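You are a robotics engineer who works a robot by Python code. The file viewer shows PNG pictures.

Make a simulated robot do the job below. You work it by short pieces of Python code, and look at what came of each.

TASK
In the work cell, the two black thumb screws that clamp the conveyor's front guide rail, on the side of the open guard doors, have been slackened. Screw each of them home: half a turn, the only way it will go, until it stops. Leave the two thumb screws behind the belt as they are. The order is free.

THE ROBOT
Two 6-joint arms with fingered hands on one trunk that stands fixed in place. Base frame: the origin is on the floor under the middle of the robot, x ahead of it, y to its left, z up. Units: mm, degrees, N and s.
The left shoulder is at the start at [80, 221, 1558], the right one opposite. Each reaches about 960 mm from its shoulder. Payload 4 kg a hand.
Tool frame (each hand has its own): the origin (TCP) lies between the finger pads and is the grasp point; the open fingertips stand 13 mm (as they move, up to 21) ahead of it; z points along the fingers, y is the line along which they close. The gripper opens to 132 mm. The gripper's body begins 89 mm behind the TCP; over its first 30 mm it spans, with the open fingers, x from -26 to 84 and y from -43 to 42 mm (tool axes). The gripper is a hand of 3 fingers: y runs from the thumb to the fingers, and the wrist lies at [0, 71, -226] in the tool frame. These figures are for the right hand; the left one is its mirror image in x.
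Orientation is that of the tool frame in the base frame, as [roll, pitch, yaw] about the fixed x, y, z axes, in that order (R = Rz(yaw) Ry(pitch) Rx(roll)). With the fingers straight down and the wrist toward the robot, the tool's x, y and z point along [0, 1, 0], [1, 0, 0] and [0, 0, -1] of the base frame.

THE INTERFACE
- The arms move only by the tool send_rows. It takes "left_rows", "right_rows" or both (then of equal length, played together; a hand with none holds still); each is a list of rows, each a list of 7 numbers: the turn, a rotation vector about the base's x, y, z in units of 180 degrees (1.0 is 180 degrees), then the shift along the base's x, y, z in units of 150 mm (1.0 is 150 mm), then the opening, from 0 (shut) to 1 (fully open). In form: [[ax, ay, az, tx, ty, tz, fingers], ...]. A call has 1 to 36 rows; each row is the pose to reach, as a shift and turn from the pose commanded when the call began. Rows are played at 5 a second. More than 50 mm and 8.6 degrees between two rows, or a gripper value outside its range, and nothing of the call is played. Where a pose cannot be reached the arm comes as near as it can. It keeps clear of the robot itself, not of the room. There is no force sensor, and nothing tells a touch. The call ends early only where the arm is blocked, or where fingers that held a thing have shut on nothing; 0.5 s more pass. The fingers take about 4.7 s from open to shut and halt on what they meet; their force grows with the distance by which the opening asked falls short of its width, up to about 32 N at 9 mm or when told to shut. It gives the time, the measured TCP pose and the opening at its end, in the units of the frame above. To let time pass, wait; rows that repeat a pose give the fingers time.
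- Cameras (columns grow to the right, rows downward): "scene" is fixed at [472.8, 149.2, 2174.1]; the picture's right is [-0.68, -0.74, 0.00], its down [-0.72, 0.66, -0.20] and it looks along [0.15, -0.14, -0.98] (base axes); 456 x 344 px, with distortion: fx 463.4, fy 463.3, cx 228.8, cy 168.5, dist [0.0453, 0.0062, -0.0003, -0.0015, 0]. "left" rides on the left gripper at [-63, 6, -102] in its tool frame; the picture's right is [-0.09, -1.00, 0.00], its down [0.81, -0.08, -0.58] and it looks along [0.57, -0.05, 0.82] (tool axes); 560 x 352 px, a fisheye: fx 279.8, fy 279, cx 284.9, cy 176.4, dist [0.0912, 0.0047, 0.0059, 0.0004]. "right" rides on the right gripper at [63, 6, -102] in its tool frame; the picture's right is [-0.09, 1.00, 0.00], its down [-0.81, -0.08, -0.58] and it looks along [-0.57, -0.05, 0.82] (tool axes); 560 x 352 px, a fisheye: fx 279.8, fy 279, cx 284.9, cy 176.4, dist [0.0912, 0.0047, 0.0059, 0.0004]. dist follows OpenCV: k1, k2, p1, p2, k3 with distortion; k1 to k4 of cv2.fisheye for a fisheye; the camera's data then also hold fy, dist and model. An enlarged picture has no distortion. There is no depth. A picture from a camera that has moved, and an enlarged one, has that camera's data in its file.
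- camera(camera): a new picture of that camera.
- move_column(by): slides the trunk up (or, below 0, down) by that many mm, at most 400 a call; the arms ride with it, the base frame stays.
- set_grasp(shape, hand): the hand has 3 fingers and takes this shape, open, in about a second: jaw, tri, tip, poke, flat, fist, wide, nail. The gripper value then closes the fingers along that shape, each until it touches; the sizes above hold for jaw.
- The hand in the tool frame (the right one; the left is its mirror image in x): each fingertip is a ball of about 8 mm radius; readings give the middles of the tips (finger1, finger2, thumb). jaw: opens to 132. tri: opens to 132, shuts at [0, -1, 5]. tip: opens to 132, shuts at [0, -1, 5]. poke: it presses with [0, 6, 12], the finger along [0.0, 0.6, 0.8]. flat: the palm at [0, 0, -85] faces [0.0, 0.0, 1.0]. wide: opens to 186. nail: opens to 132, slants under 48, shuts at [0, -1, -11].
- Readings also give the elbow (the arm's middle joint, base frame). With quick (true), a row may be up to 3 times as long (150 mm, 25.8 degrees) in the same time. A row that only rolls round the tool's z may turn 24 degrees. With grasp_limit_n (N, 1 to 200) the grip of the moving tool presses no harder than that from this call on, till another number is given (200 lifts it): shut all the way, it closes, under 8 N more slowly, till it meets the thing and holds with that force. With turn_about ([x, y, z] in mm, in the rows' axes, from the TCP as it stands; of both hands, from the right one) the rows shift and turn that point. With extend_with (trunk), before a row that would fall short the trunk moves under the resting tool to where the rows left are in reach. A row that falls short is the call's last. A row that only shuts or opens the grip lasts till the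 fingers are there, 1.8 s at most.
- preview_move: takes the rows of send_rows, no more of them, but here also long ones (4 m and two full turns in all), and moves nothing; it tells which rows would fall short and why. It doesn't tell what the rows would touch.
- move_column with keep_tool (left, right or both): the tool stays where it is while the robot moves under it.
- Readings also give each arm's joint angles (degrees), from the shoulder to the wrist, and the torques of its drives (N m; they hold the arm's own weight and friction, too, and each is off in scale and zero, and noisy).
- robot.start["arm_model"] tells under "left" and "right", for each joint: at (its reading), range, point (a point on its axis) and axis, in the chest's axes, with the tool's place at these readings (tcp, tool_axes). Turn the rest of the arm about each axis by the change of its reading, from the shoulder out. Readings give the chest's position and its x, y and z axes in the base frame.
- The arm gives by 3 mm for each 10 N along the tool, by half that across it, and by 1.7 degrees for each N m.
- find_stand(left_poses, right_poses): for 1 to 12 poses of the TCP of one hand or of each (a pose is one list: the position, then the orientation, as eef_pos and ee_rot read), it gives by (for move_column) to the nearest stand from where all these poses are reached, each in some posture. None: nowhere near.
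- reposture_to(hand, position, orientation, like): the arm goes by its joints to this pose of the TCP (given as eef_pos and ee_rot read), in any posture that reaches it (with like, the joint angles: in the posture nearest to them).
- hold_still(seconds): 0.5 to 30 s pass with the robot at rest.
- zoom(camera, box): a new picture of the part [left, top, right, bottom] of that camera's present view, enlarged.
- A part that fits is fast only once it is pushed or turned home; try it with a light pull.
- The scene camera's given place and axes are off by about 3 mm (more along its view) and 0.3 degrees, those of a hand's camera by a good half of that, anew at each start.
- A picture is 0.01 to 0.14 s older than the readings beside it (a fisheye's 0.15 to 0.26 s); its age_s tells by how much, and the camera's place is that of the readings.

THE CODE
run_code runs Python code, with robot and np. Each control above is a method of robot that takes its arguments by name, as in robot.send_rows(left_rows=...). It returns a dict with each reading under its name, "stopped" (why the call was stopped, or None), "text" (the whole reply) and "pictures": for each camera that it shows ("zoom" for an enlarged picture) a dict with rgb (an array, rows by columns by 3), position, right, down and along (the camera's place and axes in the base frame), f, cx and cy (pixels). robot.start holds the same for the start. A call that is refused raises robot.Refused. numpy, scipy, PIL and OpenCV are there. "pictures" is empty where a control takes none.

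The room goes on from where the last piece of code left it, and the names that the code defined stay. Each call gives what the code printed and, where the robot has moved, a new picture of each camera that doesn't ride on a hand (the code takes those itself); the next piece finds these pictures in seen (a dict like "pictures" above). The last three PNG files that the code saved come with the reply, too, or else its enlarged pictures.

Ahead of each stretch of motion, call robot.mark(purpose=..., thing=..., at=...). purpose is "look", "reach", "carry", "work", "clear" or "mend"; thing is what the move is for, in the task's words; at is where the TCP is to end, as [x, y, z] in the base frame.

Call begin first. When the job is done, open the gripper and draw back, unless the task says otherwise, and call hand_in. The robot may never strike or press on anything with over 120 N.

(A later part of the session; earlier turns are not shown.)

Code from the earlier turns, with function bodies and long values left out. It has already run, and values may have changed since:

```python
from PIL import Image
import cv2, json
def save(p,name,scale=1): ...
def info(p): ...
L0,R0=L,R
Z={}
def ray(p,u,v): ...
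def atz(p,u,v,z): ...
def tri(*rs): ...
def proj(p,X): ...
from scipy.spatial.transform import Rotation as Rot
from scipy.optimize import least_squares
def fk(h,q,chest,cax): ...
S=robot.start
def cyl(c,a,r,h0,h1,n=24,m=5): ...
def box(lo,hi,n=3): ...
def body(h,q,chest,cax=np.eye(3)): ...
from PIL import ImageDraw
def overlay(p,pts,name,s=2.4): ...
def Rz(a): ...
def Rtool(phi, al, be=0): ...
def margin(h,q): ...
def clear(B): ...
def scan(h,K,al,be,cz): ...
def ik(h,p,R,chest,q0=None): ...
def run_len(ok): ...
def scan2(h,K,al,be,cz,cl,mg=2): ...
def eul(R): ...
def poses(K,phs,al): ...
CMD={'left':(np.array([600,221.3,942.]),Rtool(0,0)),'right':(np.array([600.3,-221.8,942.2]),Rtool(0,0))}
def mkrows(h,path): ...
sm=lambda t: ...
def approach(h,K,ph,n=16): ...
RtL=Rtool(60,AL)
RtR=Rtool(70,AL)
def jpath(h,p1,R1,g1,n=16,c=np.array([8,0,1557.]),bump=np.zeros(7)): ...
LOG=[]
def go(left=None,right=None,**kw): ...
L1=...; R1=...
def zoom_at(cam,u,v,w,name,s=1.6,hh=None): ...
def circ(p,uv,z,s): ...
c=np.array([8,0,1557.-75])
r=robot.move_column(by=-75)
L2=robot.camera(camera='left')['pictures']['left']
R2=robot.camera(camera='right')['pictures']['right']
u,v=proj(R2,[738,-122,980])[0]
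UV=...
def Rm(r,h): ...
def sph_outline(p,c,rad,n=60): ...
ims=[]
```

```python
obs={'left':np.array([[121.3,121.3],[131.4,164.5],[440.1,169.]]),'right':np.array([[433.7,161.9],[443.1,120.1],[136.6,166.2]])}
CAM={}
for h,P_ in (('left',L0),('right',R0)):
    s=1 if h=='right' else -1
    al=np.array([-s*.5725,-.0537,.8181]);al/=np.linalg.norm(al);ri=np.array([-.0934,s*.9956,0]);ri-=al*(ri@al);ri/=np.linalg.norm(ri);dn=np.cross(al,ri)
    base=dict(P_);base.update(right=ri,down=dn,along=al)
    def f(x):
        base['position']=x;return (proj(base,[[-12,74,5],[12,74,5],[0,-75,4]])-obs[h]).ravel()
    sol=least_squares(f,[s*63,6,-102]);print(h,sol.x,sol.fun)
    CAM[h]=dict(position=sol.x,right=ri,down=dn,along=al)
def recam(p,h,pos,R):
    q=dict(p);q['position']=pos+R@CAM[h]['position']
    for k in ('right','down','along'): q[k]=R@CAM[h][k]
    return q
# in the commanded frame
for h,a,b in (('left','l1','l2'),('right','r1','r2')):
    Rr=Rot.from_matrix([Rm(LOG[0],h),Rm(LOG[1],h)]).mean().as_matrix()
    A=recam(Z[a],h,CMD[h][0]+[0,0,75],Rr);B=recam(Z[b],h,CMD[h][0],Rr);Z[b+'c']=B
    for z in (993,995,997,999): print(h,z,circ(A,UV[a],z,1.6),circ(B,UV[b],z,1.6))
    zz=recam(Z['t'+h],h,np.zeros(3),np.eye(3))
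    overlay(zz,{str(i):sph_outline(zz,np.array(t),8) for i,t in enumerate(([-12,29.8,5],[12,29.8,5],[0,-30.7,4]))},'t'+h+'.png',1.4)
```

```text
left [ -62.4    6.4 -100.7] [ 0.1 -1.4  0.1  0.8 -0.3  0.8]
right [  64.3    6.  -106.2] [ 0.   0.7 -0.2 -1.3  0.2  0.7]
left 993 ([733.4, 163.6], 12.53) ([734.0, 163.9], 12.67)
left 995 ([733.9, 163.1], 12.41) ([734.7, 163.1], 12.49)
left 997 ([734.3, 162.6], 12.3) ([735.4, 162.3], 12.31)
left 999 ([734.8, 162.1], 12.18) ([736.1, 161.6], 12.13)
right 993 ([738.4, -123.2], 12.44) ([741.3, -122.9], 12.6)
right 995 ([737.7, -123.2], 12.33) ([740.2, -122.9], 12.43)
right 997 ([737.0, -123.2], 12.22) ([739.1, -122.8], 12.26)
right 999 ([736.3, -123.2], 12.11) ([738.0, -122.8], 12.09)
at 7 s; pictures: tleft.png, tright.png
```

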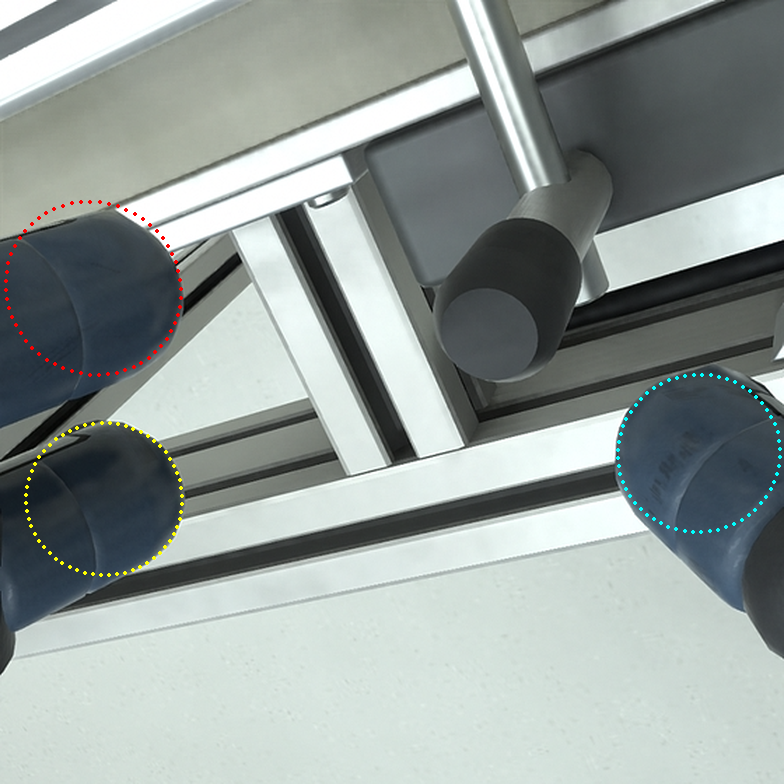

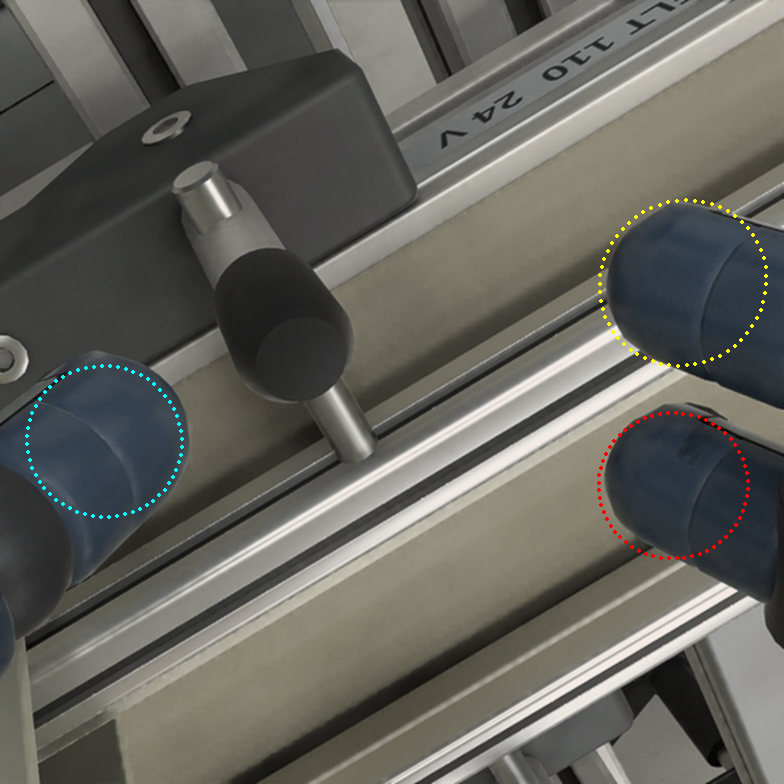

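```python
KL=np.array([735.6,162.1,997.5]);KR=np.array([738.8,-122.8,997.5])
def side(p,K,uv,s=1.6):
    for u,v in uv:
        o,d=ray(p,(u+.5)/s-.5,(v+.5)/s-.5);x,e=tri((o,d),(K,np.array([0,0,1.])));print((u,v),'dz',round(x[2]-K[2],1),'r',round(2*e[0],2))
side(Z['l2c'],KL,[(269,480),(290,418),(330,360),(375,310),(527,578),(556,520),(580,460),(592,420)])
side(Z['r2c'],KR,[(415,630),(385,575),(362,520),(351,485),(650,510),(620,455),(580,400),(548,365)])
prof=[(0,6.13),(-4,7.8),(-8,8.5),(-16,8.4),(-24,7.8)]
for n,K in (('l2c',KL),('r2c',KR)):
    overlay(Z[n],{str(i):cyl(K+[0,0,dz],[0,0,1],rr,0,0,n=50,m=1) for i,(dz,rr) in enumerate(prof)},n+'.png',1.6)
```

```text
(269, 480) dz 3.9 r 7.14
(290, 418) dz -3.5 r 8.18
(330, 360) dz -12.7 r 8.24
(375, 310) dz -22.5 r 7.74
(527, 578) dz -1.0 r 8.16
(556, 520) dz -9.3 r 8.28
(580, 460) dz -18.3 r 8.1
(592, 420) dz -24.6 r 7.72
(415, 630) dz -1.1 r 8.12
(385, 575) dz -9.3 r 8.34
(362, 520) dz -17.9 r 8.16
(351, 485) dz -23.5 r 7.82
(650, 510) dz 0.6 r 7.94
(620, 455) dz -7.4 r 8.36
(580, 400) dz -17.0 r 8.3
(548, 365) dz -24.2 r 7.88
at 7 s; pictures: l2c.png, r2c.png
```

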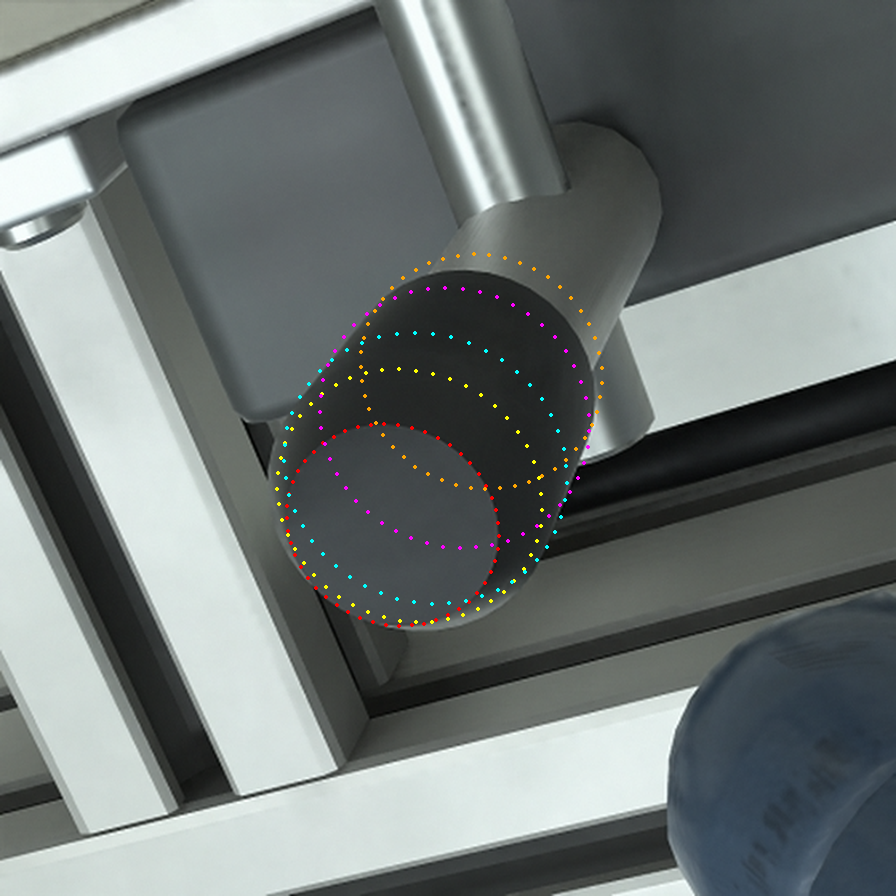

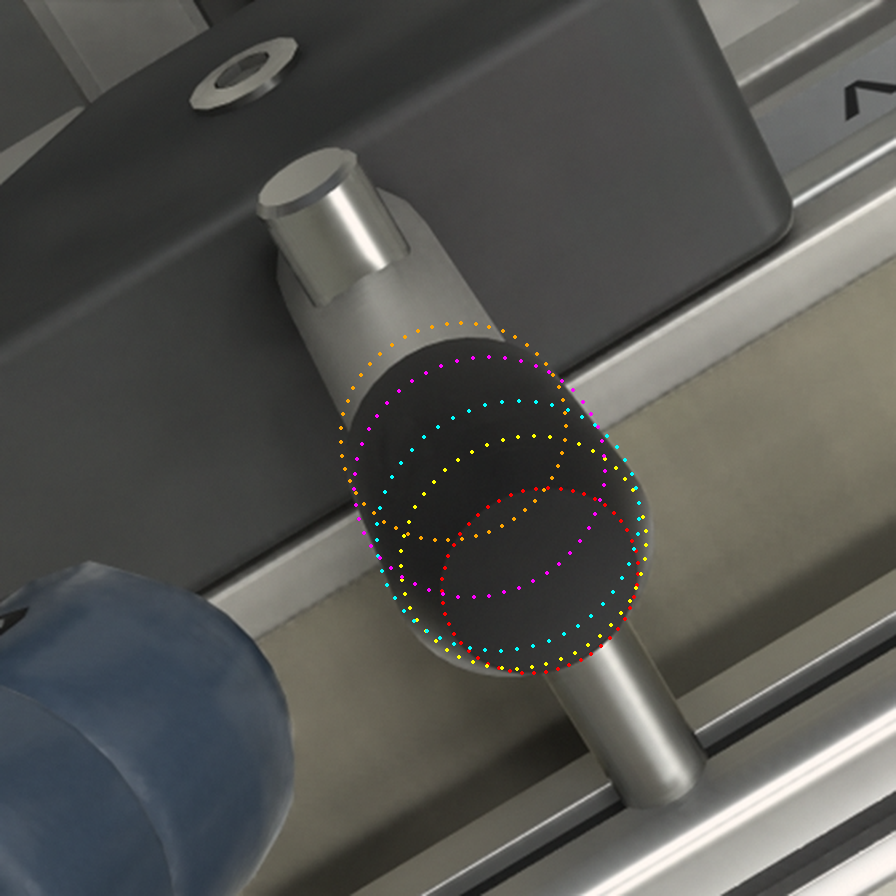

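```python
GP=np.array([0,2.5,4.5]);GZ=10.5
def descend(h,K,Rt,n=8,g0=44/132,g1=26/132):
    p0=CMD[h][0];p1=K-[0,0,GZ]-Rt@GP;out=[]
    R0_=CMD[h][1];rv=Rot.from_matrix(Rt@R0_.T).as_rotvec()
    for t in np.linspace(0,1,n+1)[1:]:
        s=sm(t);sx=sm(min(1,t*1.7))
        out.append((p0+(p1-p0)*[sx,sx,s],Rot.from_rotvec(rv*s).as_matrix()@R0_,g0+(g1-g0)*t))
    return out
P_=descend('left',KL,RtL)
robot.mark(purpose='reach',thing='left front thumb screw',at=[float(x) for x in P_[-1][0]])
r=go(left=P_)
def avgzoom(cam,box,n=12):
    zs=[robot.zoom(camera=cam,box=[int(b) for b in box])['pictures']['zoom'] for i in range(n)]
    z=dict(zs[0]);z['avg']=np.mean([q['rgb'].astype(float) for q in zs],0);z['rgb']=z['avg'].round().astype(np.uint8);z['sd']=np.std([q['rgb'].astype(float) for q in zs],0).mean();return z
z=avgzoom('left',[225,100,345,220]);print(z['sd']);Z['l3']=z
zz=recam(z,'left',*CMD['left'])
prof=[(0,6.13),(-4,8.2),(-21,7.7)]
ov={str(i):cyl(KL+[0,0,dz],[0,0,1],rr,0,0,n=50,m=1) for i,(dz,rr) in enumerate(prof)}
for i,t in enumerate(r['left_fingertips']): ov['t%d'%i]=sph_outline(zz,CMD['left'][0]+CMD['left'][1]@t,8)
overlay(zz,ov,'l3.png',1.8)
```

```text
time: 8.9
left_eef_pos: [732.8, 159.4, 992.5]
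left_ee_rot: [162.7, 0.0, 149.9]
left_grip_width: 25.5
left_shape: jaw
left_fingertips: [[-11.8, 21.5, 6.2], [12.0, 20.7, 5.6], [0.0, -23.7, 3.7]]
left_joint angles: [-5.5, 49.2, 0.0, 41.2, 20.7, -99.4, 67.2]
left_joint torques: [0.67, 23.17, 0.03, 7.13, 0.24, 0.02, 0.13]
left_elbow: [385.4, 190.9, 1271.4]
right_eef_pos: [729.0, -117.5, 1039.9]
right_ee_rot: [162.3, -0.1, 159.9]
right_grip_width: 43.4
right_shape: jaw
right_fingertips: [[12.5, 29.9, 5.8], [-12.2, 29.9, 6.6], [-0.8, -31.0, 4.1]]
right_joint angles: [-9.0, 48.9, 0.0, 49.5, -20.6, -108.3, -65.6]
right_joint torques: [-2.45, 23.88, 0.72, 3.94, -0.8, -0.18, 0.33]
right_elbow: [384.3, -172.6, 1266.9]
left joints allow a turn about the tool's z of: [20.0, -100.0]
trunk travel left (down, up): [-736.0, 104.0]
chest position: [6.7, -0.1, 1484.1]
chest axes: [[1.0, 0.0, -0.0041], [0.0, 1.0, 0.0], [0.0041, 0.0, 1.0]]
stopped None
left meas-cmd [-0.9  0.5  2. ] [-0.09, 0.05, -0.1]
right meas-cmd [-1.1  1.2  2.7] [0.32, -0.01, -0.1]
6.470011983561729
at 9 s; pictures: scene, l3.png
```

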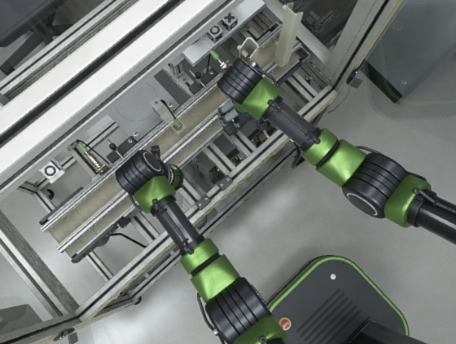

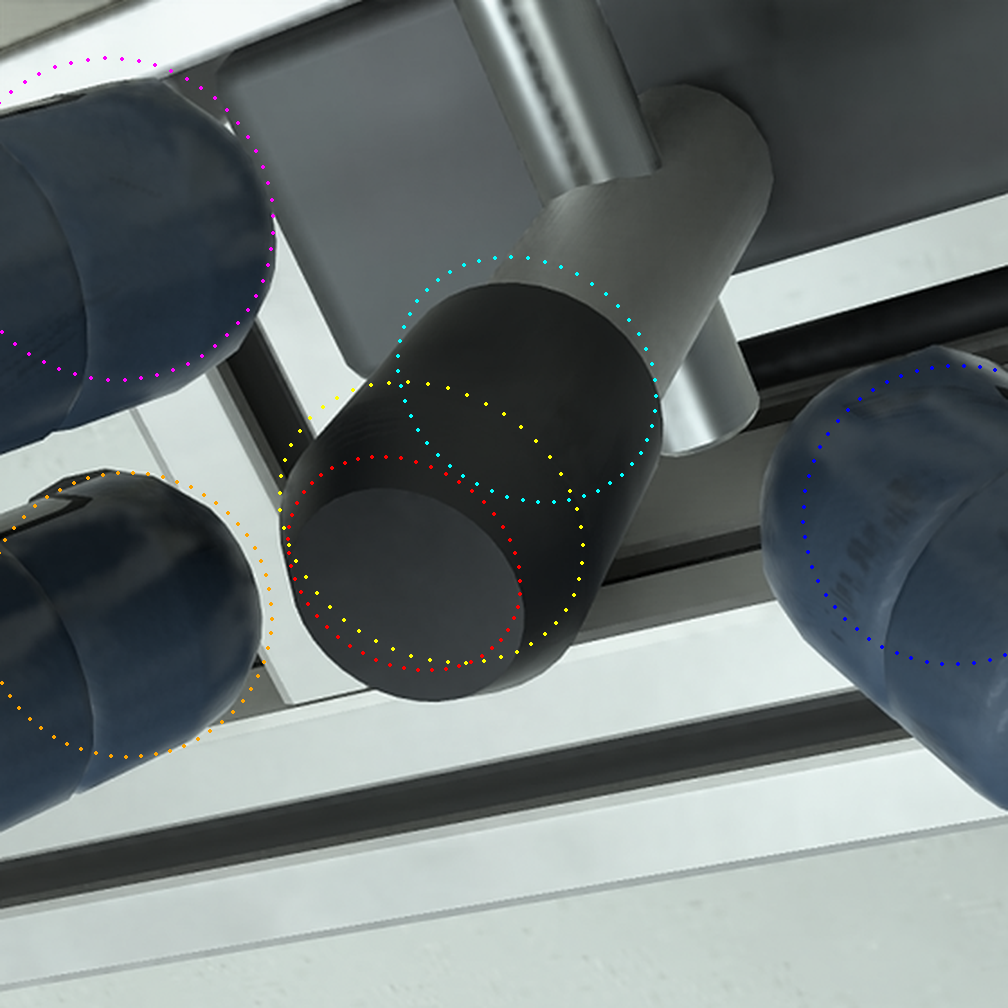

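```python
from scipy import ndimage as ndi
from scipy.optimize import minimize
def gray(p): return (p['avg'] if 'avg' in p else p['rgb'].astype(float)).mean(2)
def discfit(p,K0,rad=6.135,w=1.2):
    g=ndi.gaussian_filter(np.log(gray(p)+5),1.0);K=np.array(K0,float);th=np.linspace(0,2*np.pi,90,endpoint=False);U=np.c_[np.cos(th),np.sin(th),0*th]
    for ww in (w,.6,.3):
        rs=np.linspace(rad-ww,rad+ww,61);E=[]
        for u in U:
            uv=proj(p,K+np.outer(rs,u));v=ndi.map_coordinates(g,uv[:,::-1].T,order=1);i=np.argmax(np.abs(np.gradient(v)));E.append(uv[i])
        Ds=np.array([ray(p,*e)[1] for e in E]);o=p['position']
        def f(k):
            X=o+Ds*((k[2]-o[2])/Ds[:,2])[:,None];return np.linalg.norm(X[:,:2]-k[:2],axis=1)-rad
        s=least_squares(f,K,loss='cauchy',f_scale=.05);K=s.x
    return K,float(np.median(np.abs(s.fun)))
print(discfit(Z['l2c'],KL),discfit(Z['r2c'],KR))
z=avgzoom('left',[245,120,325,200],n=24);Z['l4']=z;zz=recam(z,'left',*CMD['left'])
k0=atz(recam(Z['l3'],'left',*CMD['left']),407/1.8,595/1.8,997.5)
K3,e=discfit(zz,k0);print(k0,K3,e,'tool',CMD['left'][1].T@(K3-[0,0,GZ]-CMD['left'][0]))
def enh(p,name,s=1.8,sg=12,gain=25):
    g=gray(p);m=(g<np.percentile(g,60))*1.
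    d=ndi.gaussian_filter(g,1)-ndi.median_filter(g,25)
    Image.fromarray(np.clip(128+gain*d,0,255).astype(np.uint8)).resize((int(560*s),int(560*s))).save(name)
enh(z,'l4e.png',gain=50)
Image.fromarray(np.clip((z['avg']-15)*4,0,255).astype(np.uint8)).resize((1008,1008)).save('l4.png')
```

```text
(array([735.7, 162. , 998. ]), 0.02799356978498313) (array([ 738.6, -122.9,  997.9]), 0.022745865106550855)
[734.  162.6 997.5] [734.4 162.  998.7] 0.01556826337916073 tool [1.  2.2 3.2]
at 9 s; pictures: l4e.png, l4.png
```

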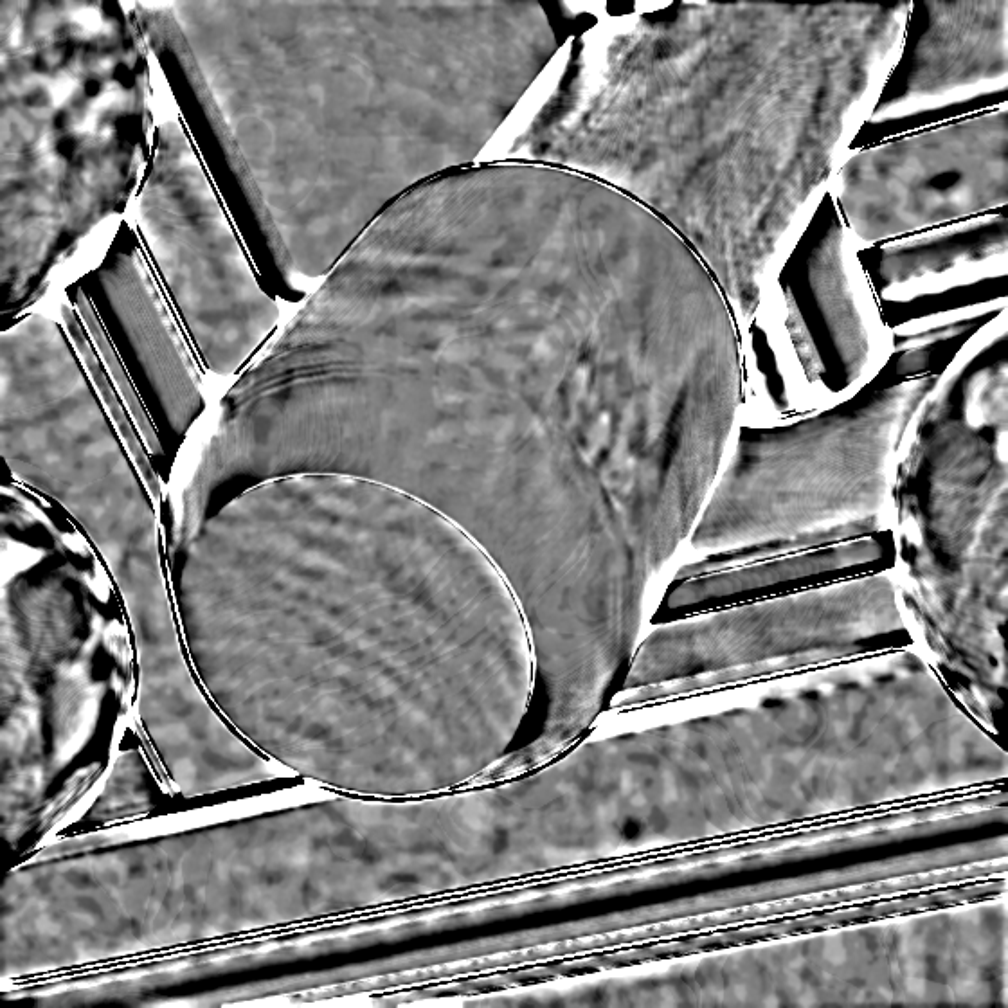

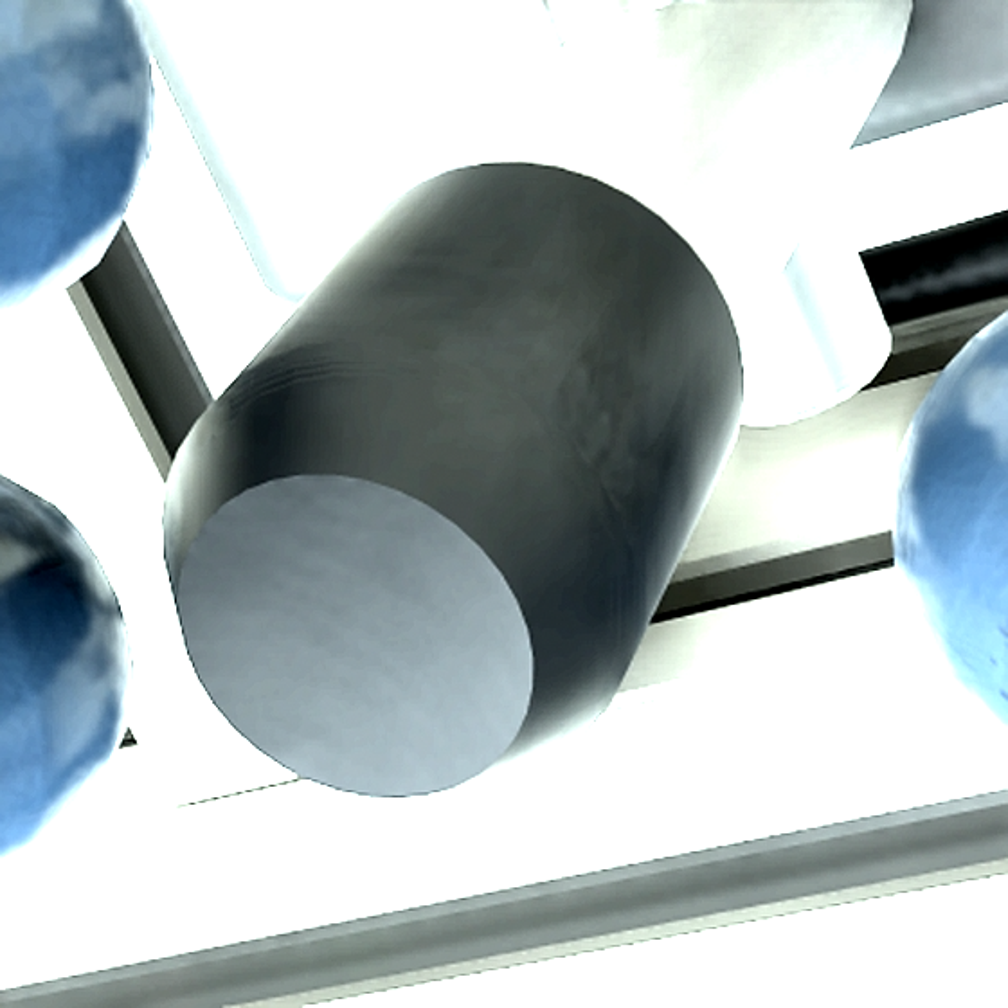

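```python
KL=K3.copy()
p1=KL-[0,0,GZ]-RtL@GP
robot.mark(purpose='reach',thing='left front thumb screw',at=[float(x) for x in p1])
r=go(left=[(p1,RtL,20/132),(p1,RtL,0)],grasp_limit_n=20)
z=avgzoom('left',[245,120,325,200],n=24);Z['l5']=z;zz=recam(z,'left',*CMD['left']);Z['l5c']=zz
K5,e=discfit(zz,KL);print(K5,e,'tool',CMD['left'][1].T@(K5-[0,0,GZ]-CMD['left'][0]))
enh(z,'l5e.png',gain=50)
zoom_at('left',285,165,150,'l5w')
```

```text
time: 11.1
left_eef_pos: [731.1, 158.0, 992.9]
left_ee_rot: [162.7, 0.0, 149.9]
left_grip_width: 6.1
left_shape: jaw
left_fingertips: [[-12.4, 12.1, 5.3], [11.5, 7.8, 4.6], [0.2, -11.1, 2.4]]
left_joint angles: [-5.6, 48.8, 0.0, 42.1, 20.8, -99.8, 67.4]
left_joint torques: [-0.63, 25.15, 0.09, 7.98, 0.44, -0.33, 0.24]
left_elbow: [384.2, 189.5, 1265.8]
right_eef_pos: [729.2, -117.4, 1039.7]
right_ee_rot: [162.3, -0.1, 159.9]
right_grip_width: 43.4
right_shape: jaw
right_fingertips: [[12.5, 29.9, 5.8], [-12.2, 29.9, 6.6], [-0.8, -31.0, 4.1]]
right_joint angles: [-9.0, 48.8, 0.0, 49.5, -20.6, -108.4, -65.7]
right_joint torques: [-2.98, 23.83, 0.95, 3.91, -0.76, -0.26, 0.29]
right_elbow: [382.8, -172.8, 1267.5]
left joints allow a turn about the tool's z of: [20.0, -100.0]
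trunk travel left (down, up): [-736.0, 104.0]
chest position: [7.2, 0.0, 1484.1]
chest axes: [[1.0, 0.0, -0.0044], [0.0, 1.0, -0.0002], [0.0044, 0.0002, 1.0]]
stopped None
left meas-cmd [-1.5 -0.8  1.2] [-0.09, 0.05, -0.1]
right meas-cmd [-0.9  1.3  2.5] [0.32, -0.01, -0.1]
[ 734.6  162.4 1000.4] 0.016007710407851317 tool [0.1 3.4 3. ]
at 11 s; pictures: scene, l5e.png, l5w.png
```

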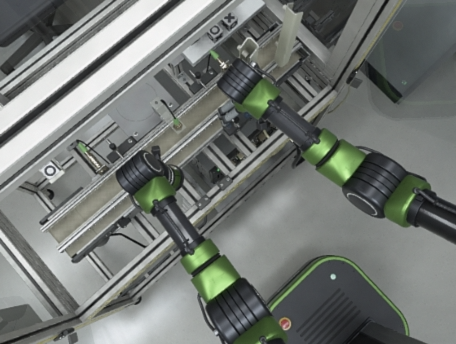

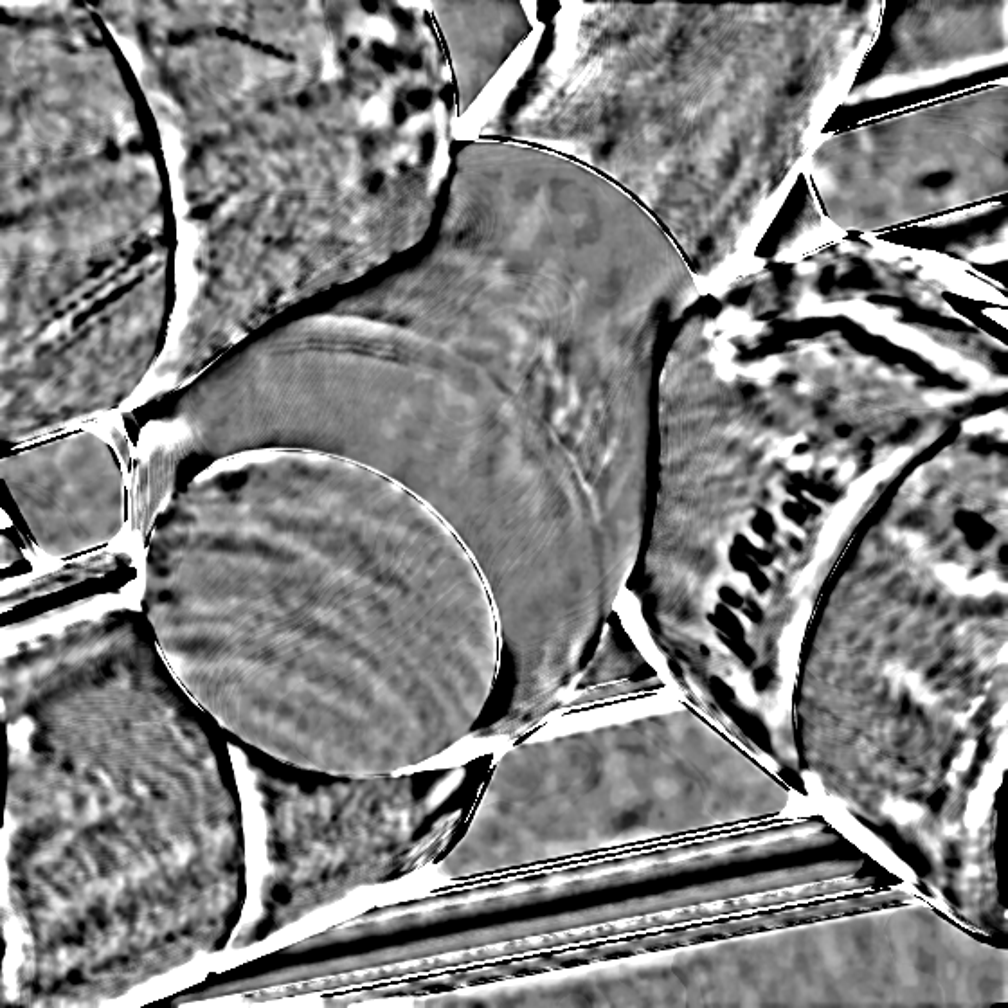

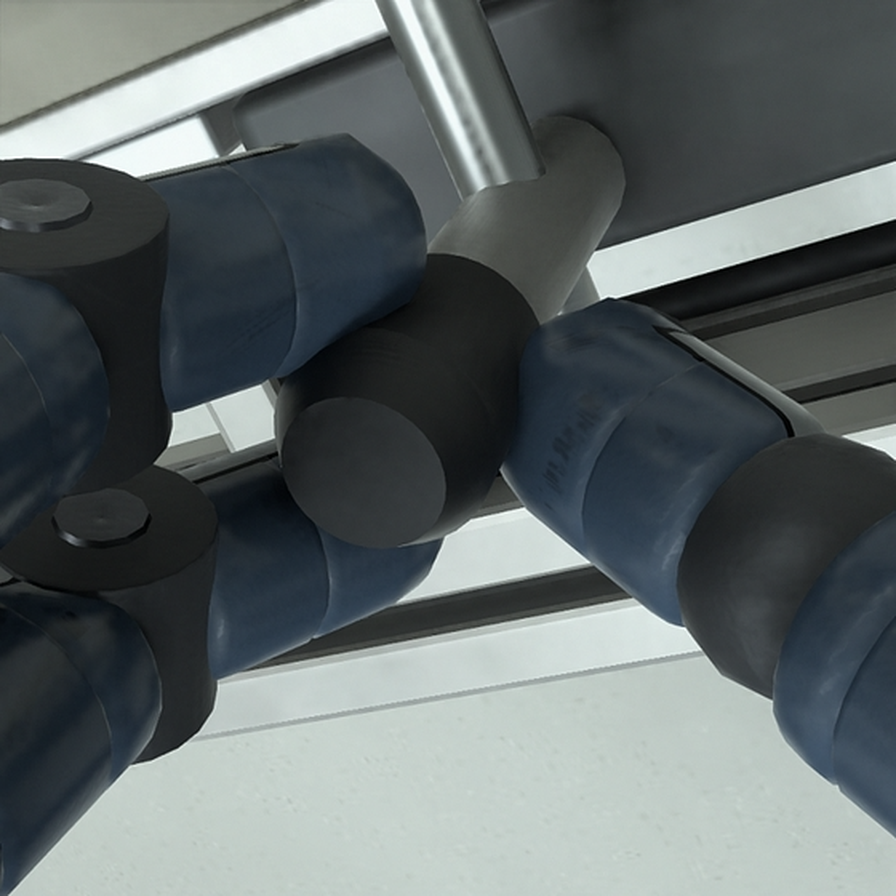

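```python
def turn(h,K,ang,n,shift=np.zeros(3)):
    p0,R0_=CMD[h];out=[]
    for t in np.linspace(0,1,n+1)[1:]:
        Q=Rz(ang*t);out.append((K+Q@(p0-K)+np.array(shift)*t,Q@R0_,0))
    return out
KL=np.array([734.5,162.2,998.7])
P_=turn('left',KL,-80,10)
robot.mark(purpose='work',thing='left front thumb screw',at=[float(x) for x in P_[-1][0]])
r=go(left=P_)
def toptex(zz,K,N=200,rad=6.135):
    g=gray(zz);xs=np.linspace(-rad,rad,N);X,Y=np.meshgrid(xs,-xs)
    uv=proj(zz,np.c_[K[0]+X.ravel(),K[1]+Y.ravel(),np.full(N*N,K[2])])
    t=np.log(ndi.map_coordinates(g,uv[:,::-1].T,order=1).reshape(N,N)+1);m=(np.hypot(X,Y)<rad-.45)*1.
    G=lambda s:ndi.gaussian_filter(t*m,s)/np.maximum(ndi.gaussian_filter(m,s),1e-3)
    d=(G(1.2)-G(6))*m;return d/np.percentile(np.abs(d[m>0]),80)
def sidetex(zz,K):
    g=gray(zz);a0=np.arctan2(*(zz['position']-K)[1::-1]);th=a0+np.radians(np.linspace(-80,80,400));dz=np.linspace(-3.5,-20,280);T,D=np.meshgrid(th,dz)
    uv=proj(zz,np.c_[K[0]+8.2*np.cos(T.ravel()),K[1]+8.2*np.sin(T.ravel()),K[2]+D.ravel()])
    t=np.log(ndi.map_coordinates(g,uv[:,::-1].T,order=1).reshape(T.shape)+1)
    d=ndi.gaussian_filter(t,1.2)-ndi.gaussian_filter(t,8);return d/np.percentile(np.abs(d),50)*.8
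SN={}
def snap(h,name,K,bx=None):
    bx=bx or ([245,120,325,200] if h=='left' else [247,116,327,196])
    z=avgzoom(h,bx,n=24);zz=recam(z,h,*CMD[h]);Kf,e=discfit(zz,K,w=1.8)
    print(name,Kf.round(2).tolist(),round(e,3),'tool',(CMD[h][1].T@(Kf-[0,0,GZ]-CMD[h][0])).round(2).tolist())
    SN[name]=(zz,Kf);enh(z,name+'e.png',gain=50);return Kf
SN['l4']=(recam(Z['l4'],'left',P0[0],P0[1]),K3) if 'P0' in dir() else None
SN['l5']=(Z['l5c'],K5)
K6=snap('left','l6',K5)
def show(names,fn):
    a=np.hstack([cv2.resize(toptex(*SN[n]),(400,400)) for n in names]);b=np.hstack([sidetex(*SN[n]) for n in names])
    Image.fromarray(np.clip(128+60*np.vstack([a,b]),0,255).astype(np.uint8)).save(fn)
def rotmatch(a,b):
    A=np.clip(toptex(*SN[a]),-2,2);B=np.clip(toptex(*SN[b]),-2,2);an=np.arange(-300,60);sc=[]
    for x in an:
        Ar=cv2.warpAffine(A,cv2.getRotationMatrix2D((99.5,99.5),float(x),1),(200,200));sc.append((Ar*B).sum()/np.sqrt((Ar**2).sum()*(B**2).sum()))
    sc=np.array(sc);pk=[i for i in range(360) if sc[i]>=sc[i-1] and sc[i]>=sc[(i+1)%360]];pk.sort(key=lambda i:-sc[i])
    print(a,b,[(int(an[i]),round(float(sc[i]),2)) for i in pk[:4]])
show(['l5','l6'],'tex.png');rotmatch('l5','l6')
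zoom_at('left',285,165,150,'l6w')
```

```text
time: 13.6
left_eef_pos: [729.7, 164.6, 992.8]
left_ee_rot: [162.8, 0.2, 70.1]
left_grip_width: 4.9
left_shape: jaw
left_fingertips: [[-11.7, 12.5, 5.9], [11.6, 4.0, 3.3], [-0.4, -8.6, 2.1]]
left_joint angles: [-5.1, 47.8, 0.0, 44.0, -6.2, -113.5, -16.2]
left_joint torques: [-1.73, 22.99, 0.01, 7.07, 0.64, -1.32, -0.32]
left_elbow: [378.8, 195.2, 1261.6]
right_eef_pos: [729.7, -116.7, 1037.9]
right_ee_rot: [162.5, -0.1, 160.0]
right_grip_width: 43.4
right_shape: jaw
right_fingertips: [[12.5, 29.9, 5.8], [-12.2, 29.9, 6.6], [-0.8, -31.0, 4.1]]
right_joint angles: [-9.1, 48.7, 0.0, 49.8, -20.6, -108.5, -65.7]
right_joint torques: [-2.52, 23.22, 0.69, 4.02, -0.77, -0.31, 0.31]
right_elbow: [382.6, -170.8, 1267.7]
left joints allow a turn about the tool's z of: [150.0, -190.0]
trunk travel left (down, up): [-736.0, 104.0]
chest position: [7.8, 1.0, 1485.0]
chest axes: [[1.0, 0.0001, -0.0054], [-0.0001, 1.0, -0.0008], [0.0054, 0.0008, 1.0]]
stopped None
left meas-cmd [-1.1  1.1  1.1] [-0.12, 0.26, 0.1]
right meas-cmd [-0.4  2.   0.7] [0.13, 0.06, -0.0]
l6 [736.17, 161.79, 1000.09] 0.013 tool [0.2, 4.72, 3.71]
l5 l6 [(-58, 0.17), (-35, 0.16), (-25, 0.15), (-48, 0.14)]
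at 14 s; pictures: scene, l6e.png, tex.png, l6w.png
```

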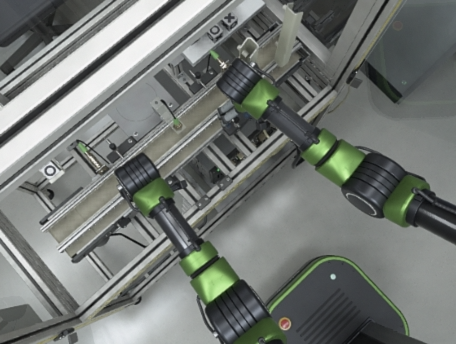

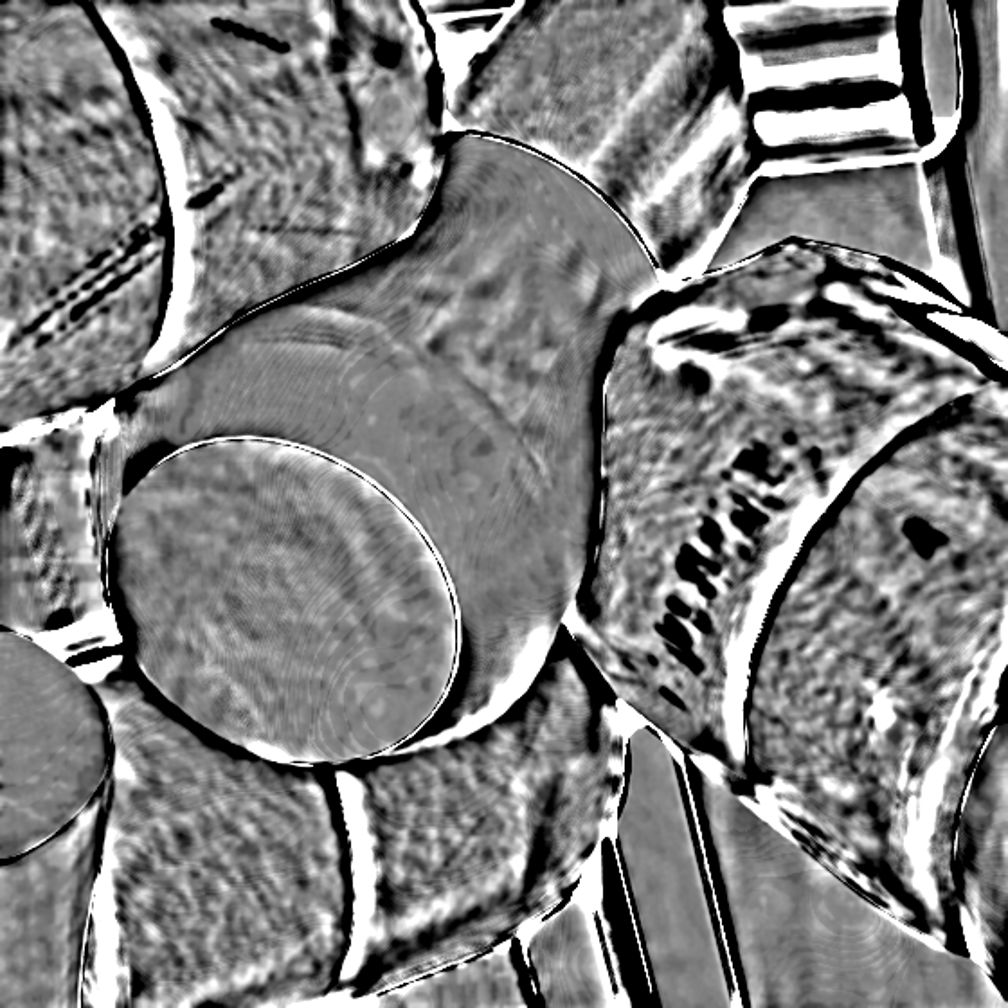

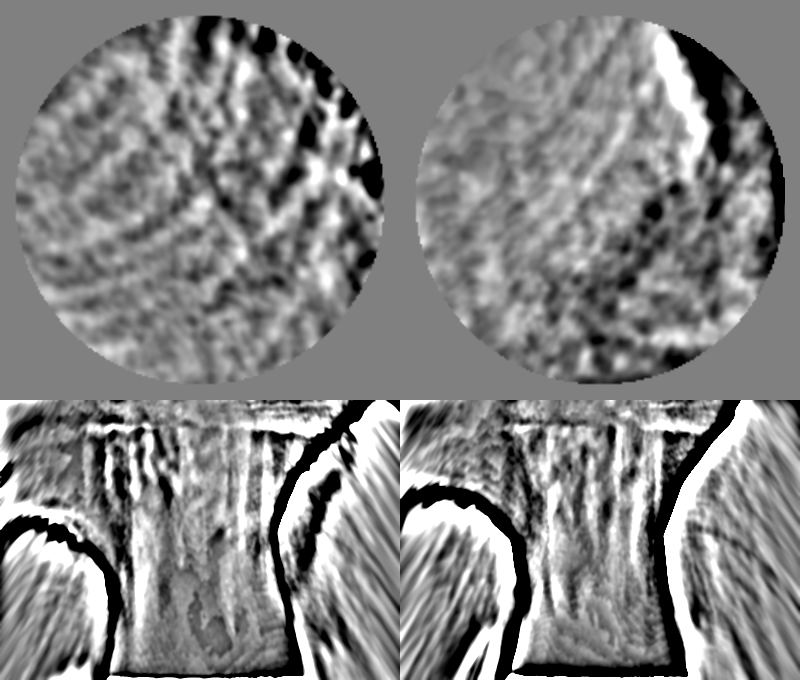

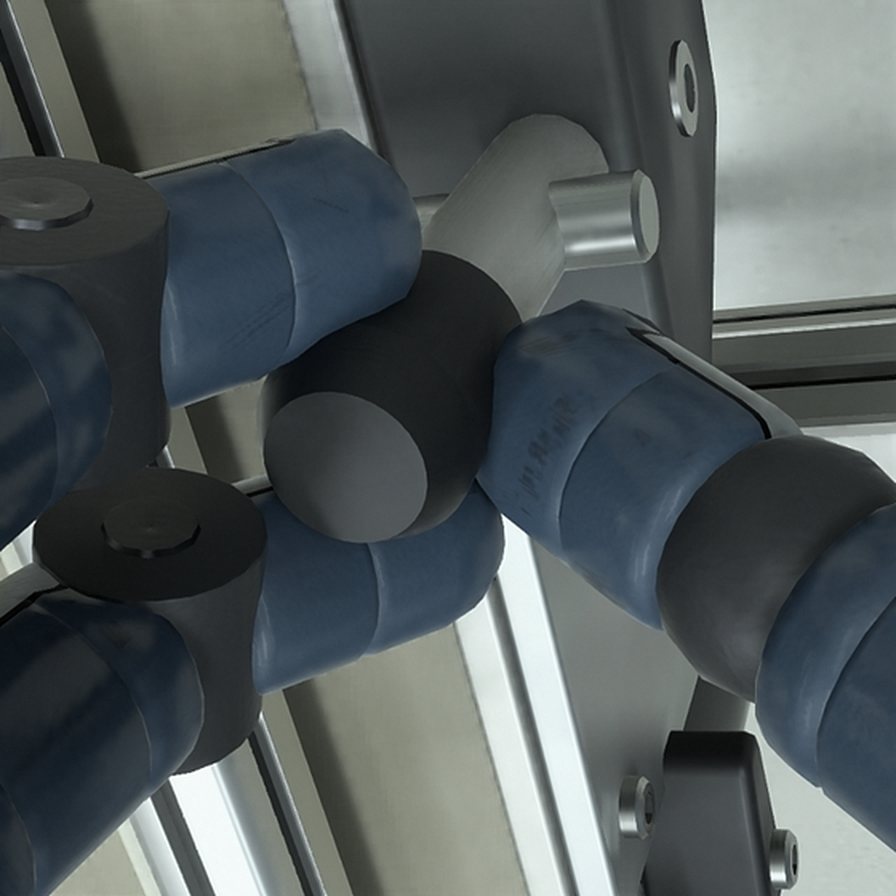

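```python
import matplotlib
matplotlib.use('Agg')
import matplotlib.pyplot as plt
def rim(p,K,rad=6.135,ww=.3,N=720,sg=.8):
    g=ndi.gaussian_filter(gray(p),sg);g=ndi.spline_filter(g);th=np.linspace(0,2*np.pi,N,endpoint=False);rs=np.linspace(rad-ww,rad+ww,81);out=[];W=[]
    for t in th:
        uv=proj(p,K+np.outer(rs,[np.cos(t),np.sin(t),0]));v=ndi.map_coordinates(g,uv[:,::-1].T,order=3,prefilter=False);d=np.abs(np.gradient(v))
        w=np.maximum(d-.5*d.max(),0);out.append((w*rs).sum()/w.sum());W.append(d.max())
    return th,np.array(out),np.array(W)
SN['l2']=(Z['l2c'],discfit(Z['l2c'],KL)[0])
p4=np.array([735.6,162.1,997.5])-[0,0,GZ]-RtL@GP
SN['l4']=(recam(Z['l4'],'left',p4,RtL),K3)
fig,ax=plt.subplots(4,2,figsize=(14,10),gridspec_kw=dict(width_ratios=[2,1]))
for i,n in enumerate(('l2','l4','l5','l6')):
    th,rr,W=rim(*SN[n]);d=np.clip(rr-ndi.median_filter(rr,61,mode='wrap'),-.05,.05)
    ax[i,0].plot(np.degrees(th),d);ax[i,0].set_title(n);F=np.fft.rfft(d)/360;ax[i,1].plot(np.abs(F[:130]))
    k=np.argsort(-np.abs(F[10:130]))[:4]+10;print(n,[(int(j),round(float(abs(F[j])),4),round(float(-np.degrees(np.angle(F[j]))/j),2)) for j in k])
plt.tight_layout();plt.savefig('rim.png',dpi=80)
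```

```text
Traceback (most recent call last):
  File "code29", line 2, in <module>
    import matplotlib
ModuleNotFoundError: No module named 'matplotlib'
at 14 s; pictures: none, as the robot has not moved
```

```python
def rim(p,K,rad=6.135,ww=.3,N=720,sg=.8):
    g=ndi.gaussian_filter(gray(p),sg);g=ndi.spline_filter(g);th=np.linspace(0,2*np.pi,N,endpoint=False);rs=np.linspace(rad-ww,rad+ww,81);out=[];W=[]
    for t in th:
        uv=proj(p,K+np.outer(rs,[np.cos(t),np.sin(t),0]));v=ndi.map_coordinates(g,uv[:,::-1].T,order=3,prefilter=False);d=np.abs(np.gradient(v))
        w=np.maximum(d-.5*d.max(),0);out.append((w*rs).sum()/w.sum());W.append(d.max())
    return th,np.array(out),np.array(W)
SN['l2']=(Z['l2c'],discfit(Z['l2c'],KL)[0])
p4=np.array([735.6,162.1,997.5])-[0,0,GZ]-RtL@GP
SN['l4']=(recam(Z['l4'],'left',p4,RtL),K3)
def rimplot(names):
    im=Image.new('RGB',(1150,200*len(names)),'white');D=ImageDraw.Draw(im)
    for i,n in enumerate(names):
        th,rr,W=rim(*SN[n]);d=np.clip(rr-ndi.median_filter(rr,61,mode='wrap'),-.05,.05);F=np.fft.rfft(d)/360
        D.line([(j,200*i+100-d[j]*1800) for j in range(720)],fill='black');D.text((2,200*i+2),n,fill='red')
        for j in range(130): D.line([(740+3*j,200*i+190),(740+3*j,200*i+190-abs(F[j])*12000)],fill='blue')
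        k=np.argsort(-np.abs(F[10:130]))[:4]+10;print(n,[(int(j),round(float(abs(F[j])),4),round(float(-np.degrees(np.angle(F[j]))/j),2)) for j in k])
    im.save('rim.png')
rimplot(('l2','l4','l5','l6'))
```

```text
l2 [(10, 0.0138, -15.91), (11, 0.0109, -0.71), (37, 0.0068, -1.31), (17, 0.0064, 8.82)]
l4 [(20, 0.0087, -7.67), (24, 0.0079, -0.63), (14, 0.0076, 7.98), (36, 0.0071, -0.02)]
l5 [(16, 0.0094, 7.25), (36, 0.008, -1.45), (24, 0.0068, -1.06), (12, 0.0059, 1.62)]
l6 [(36, 0.0105, 3.57), (12, 0.0045, -14.31), (13, 0.004, -12.6), (72, 0.0036, -1.69)]
at 14 s; pictures: rim.png
```

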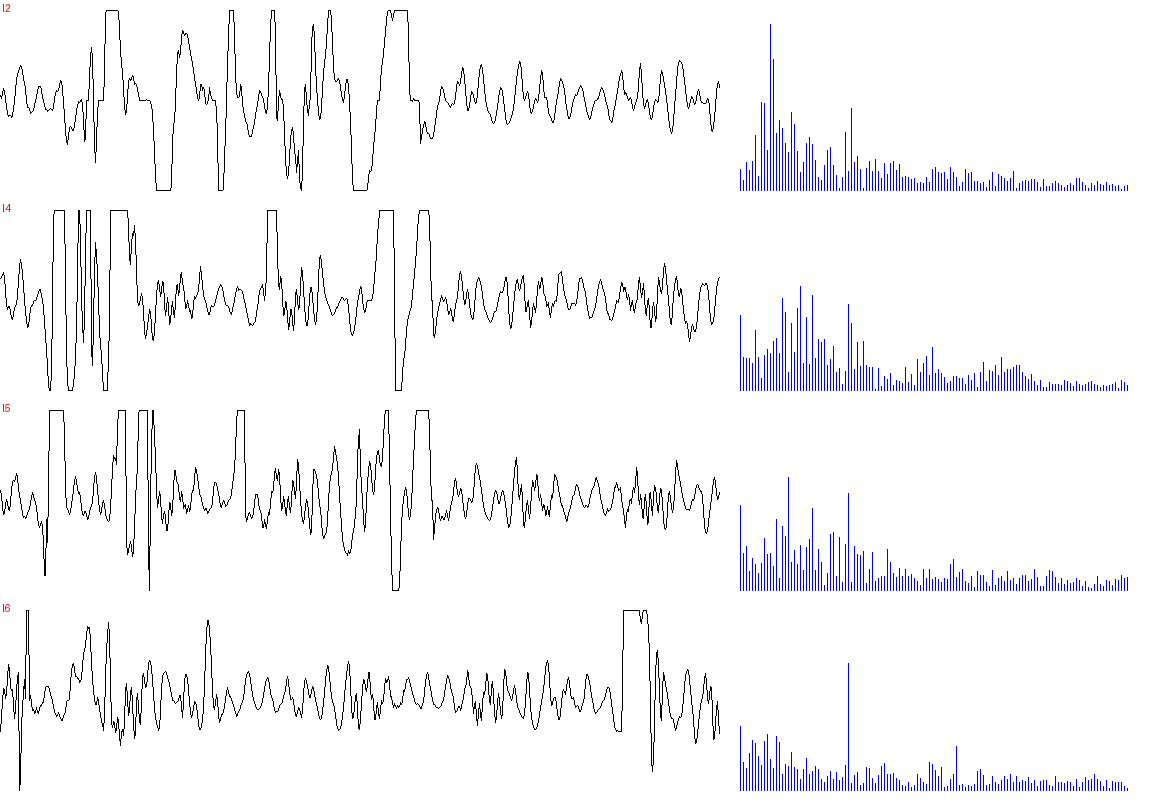

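```python
def phase(n):
    th,rr,W=rim(*SN[n]);d=rr-ndi.median_filter(rr,81,mode='wrap')
    bad=(np.abs(d)>.045)|(np.abs(rr-6.135)>.09);m=~ndi.maximum_filter(bad,21,mode='wrap')*1.
    d=(rr-ndi.uniform_filter(rr*m,40,mode='wrap')/np.maximum(ndi.uniform_filter(m,40,mode='wrap'),1e-3))*m
    A=np.c_[np.cos(36*th),np.sin(36*th)][m>0];x=np.linalg.lstsq(A,d[m>0],rcond=None)[0]
    return n,round(float(np.degrees(np.arctan2(x[1],x[0]))/36),2),round(float(np.hypot(*x)),4),int(m.sum())
SN['r2']=(Z['r2c'],discfit(Z['r2c'],KR)[0])
print([phase(n) for n in ('r2','l2','l4','l5','l6')])
P_=turn('left',KL,-15,2)
robot.mark(purpose='work',thing='left front thumb screw',at=[float(x) for x in P_[-1][0]])
r=go(left=P_)
K7=snap('left','l7',K6);print(phase('l7'))
```

```text
[('r2', -0.21, 0.0043, 574), ('l2', 0.14, 0.0088, 414), ('l4', 0.27, 0.009, 513), ('l5', -2.16, 0.0095, 508), ('l6', 3.63, 0.0102, 619)]
time: 14.7
left_eef_pos: [732.2, 165.0, 993.5]
left_ee_rot: [162.8, 0.2, 55.0]
left_grip_width: 4.9
left_shape: jaw
left_fingertips: [[-11.7, 12.5, 5.9], [12.2, 3.3, 4.0], [-0.4, -8.6, 2.1]]
left_joint angles: [-5.0, 48.3, 0.0, 43.1, -11.8, -110.8, -32.3]
left_joint torques: [-2.32, 23.77, -0.21, 7.33, 0.9, -1.06, -0.51]
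left_elbow: [383.0, 193.3, 1263.8]
right_eef_pos: [729.5, -116.8, 1037.8]
right_ee_rot: [162.5, -0.1, 160.0]
right_grip_width: 43.4
right_shape: jaw
right_fingertips: [[12.5, 29.9, 5.8], [-12.2, 29.9, 6.6], [-0.8, -31.0, 4.1]]
right_joint angles: [-9.1, 48.7, 0.0, 49.9, -20.6, -108.5, -65.7]
right_joint torques: [-2.55, 23.72, 0.89, 4.04, -0.71, -0.25, 0.27]
right_elbow: [384.5, -172.8, 1264.7]
left joints allow a turn about the tool's z of: [140.0, -200.0]
trunk travel left (down, up): [-736.0, 104.0]
chest position: [7.7, 1.0, 1485.0]
chest axes: [[1.0, 0.0001, -0.0054], [-0.0001, 1.0, -0.0008], [0.0054, 0.0008, 1.0]]
stopped None
left meas-cmd [0.9 0.6 1.8] [-0.05, 0.28, -0.0]
right meas-cmd [-0.6  1.9  0.6] [0.13, 0.06, -0.0]
l7 [735.82, 161.27, 1000.12] 0.016 tool [0.01, 4.65, 3.66]
('l7', -1.9, 0.0087, 486)
at 15 s; pictures: scene, l7e.png
```

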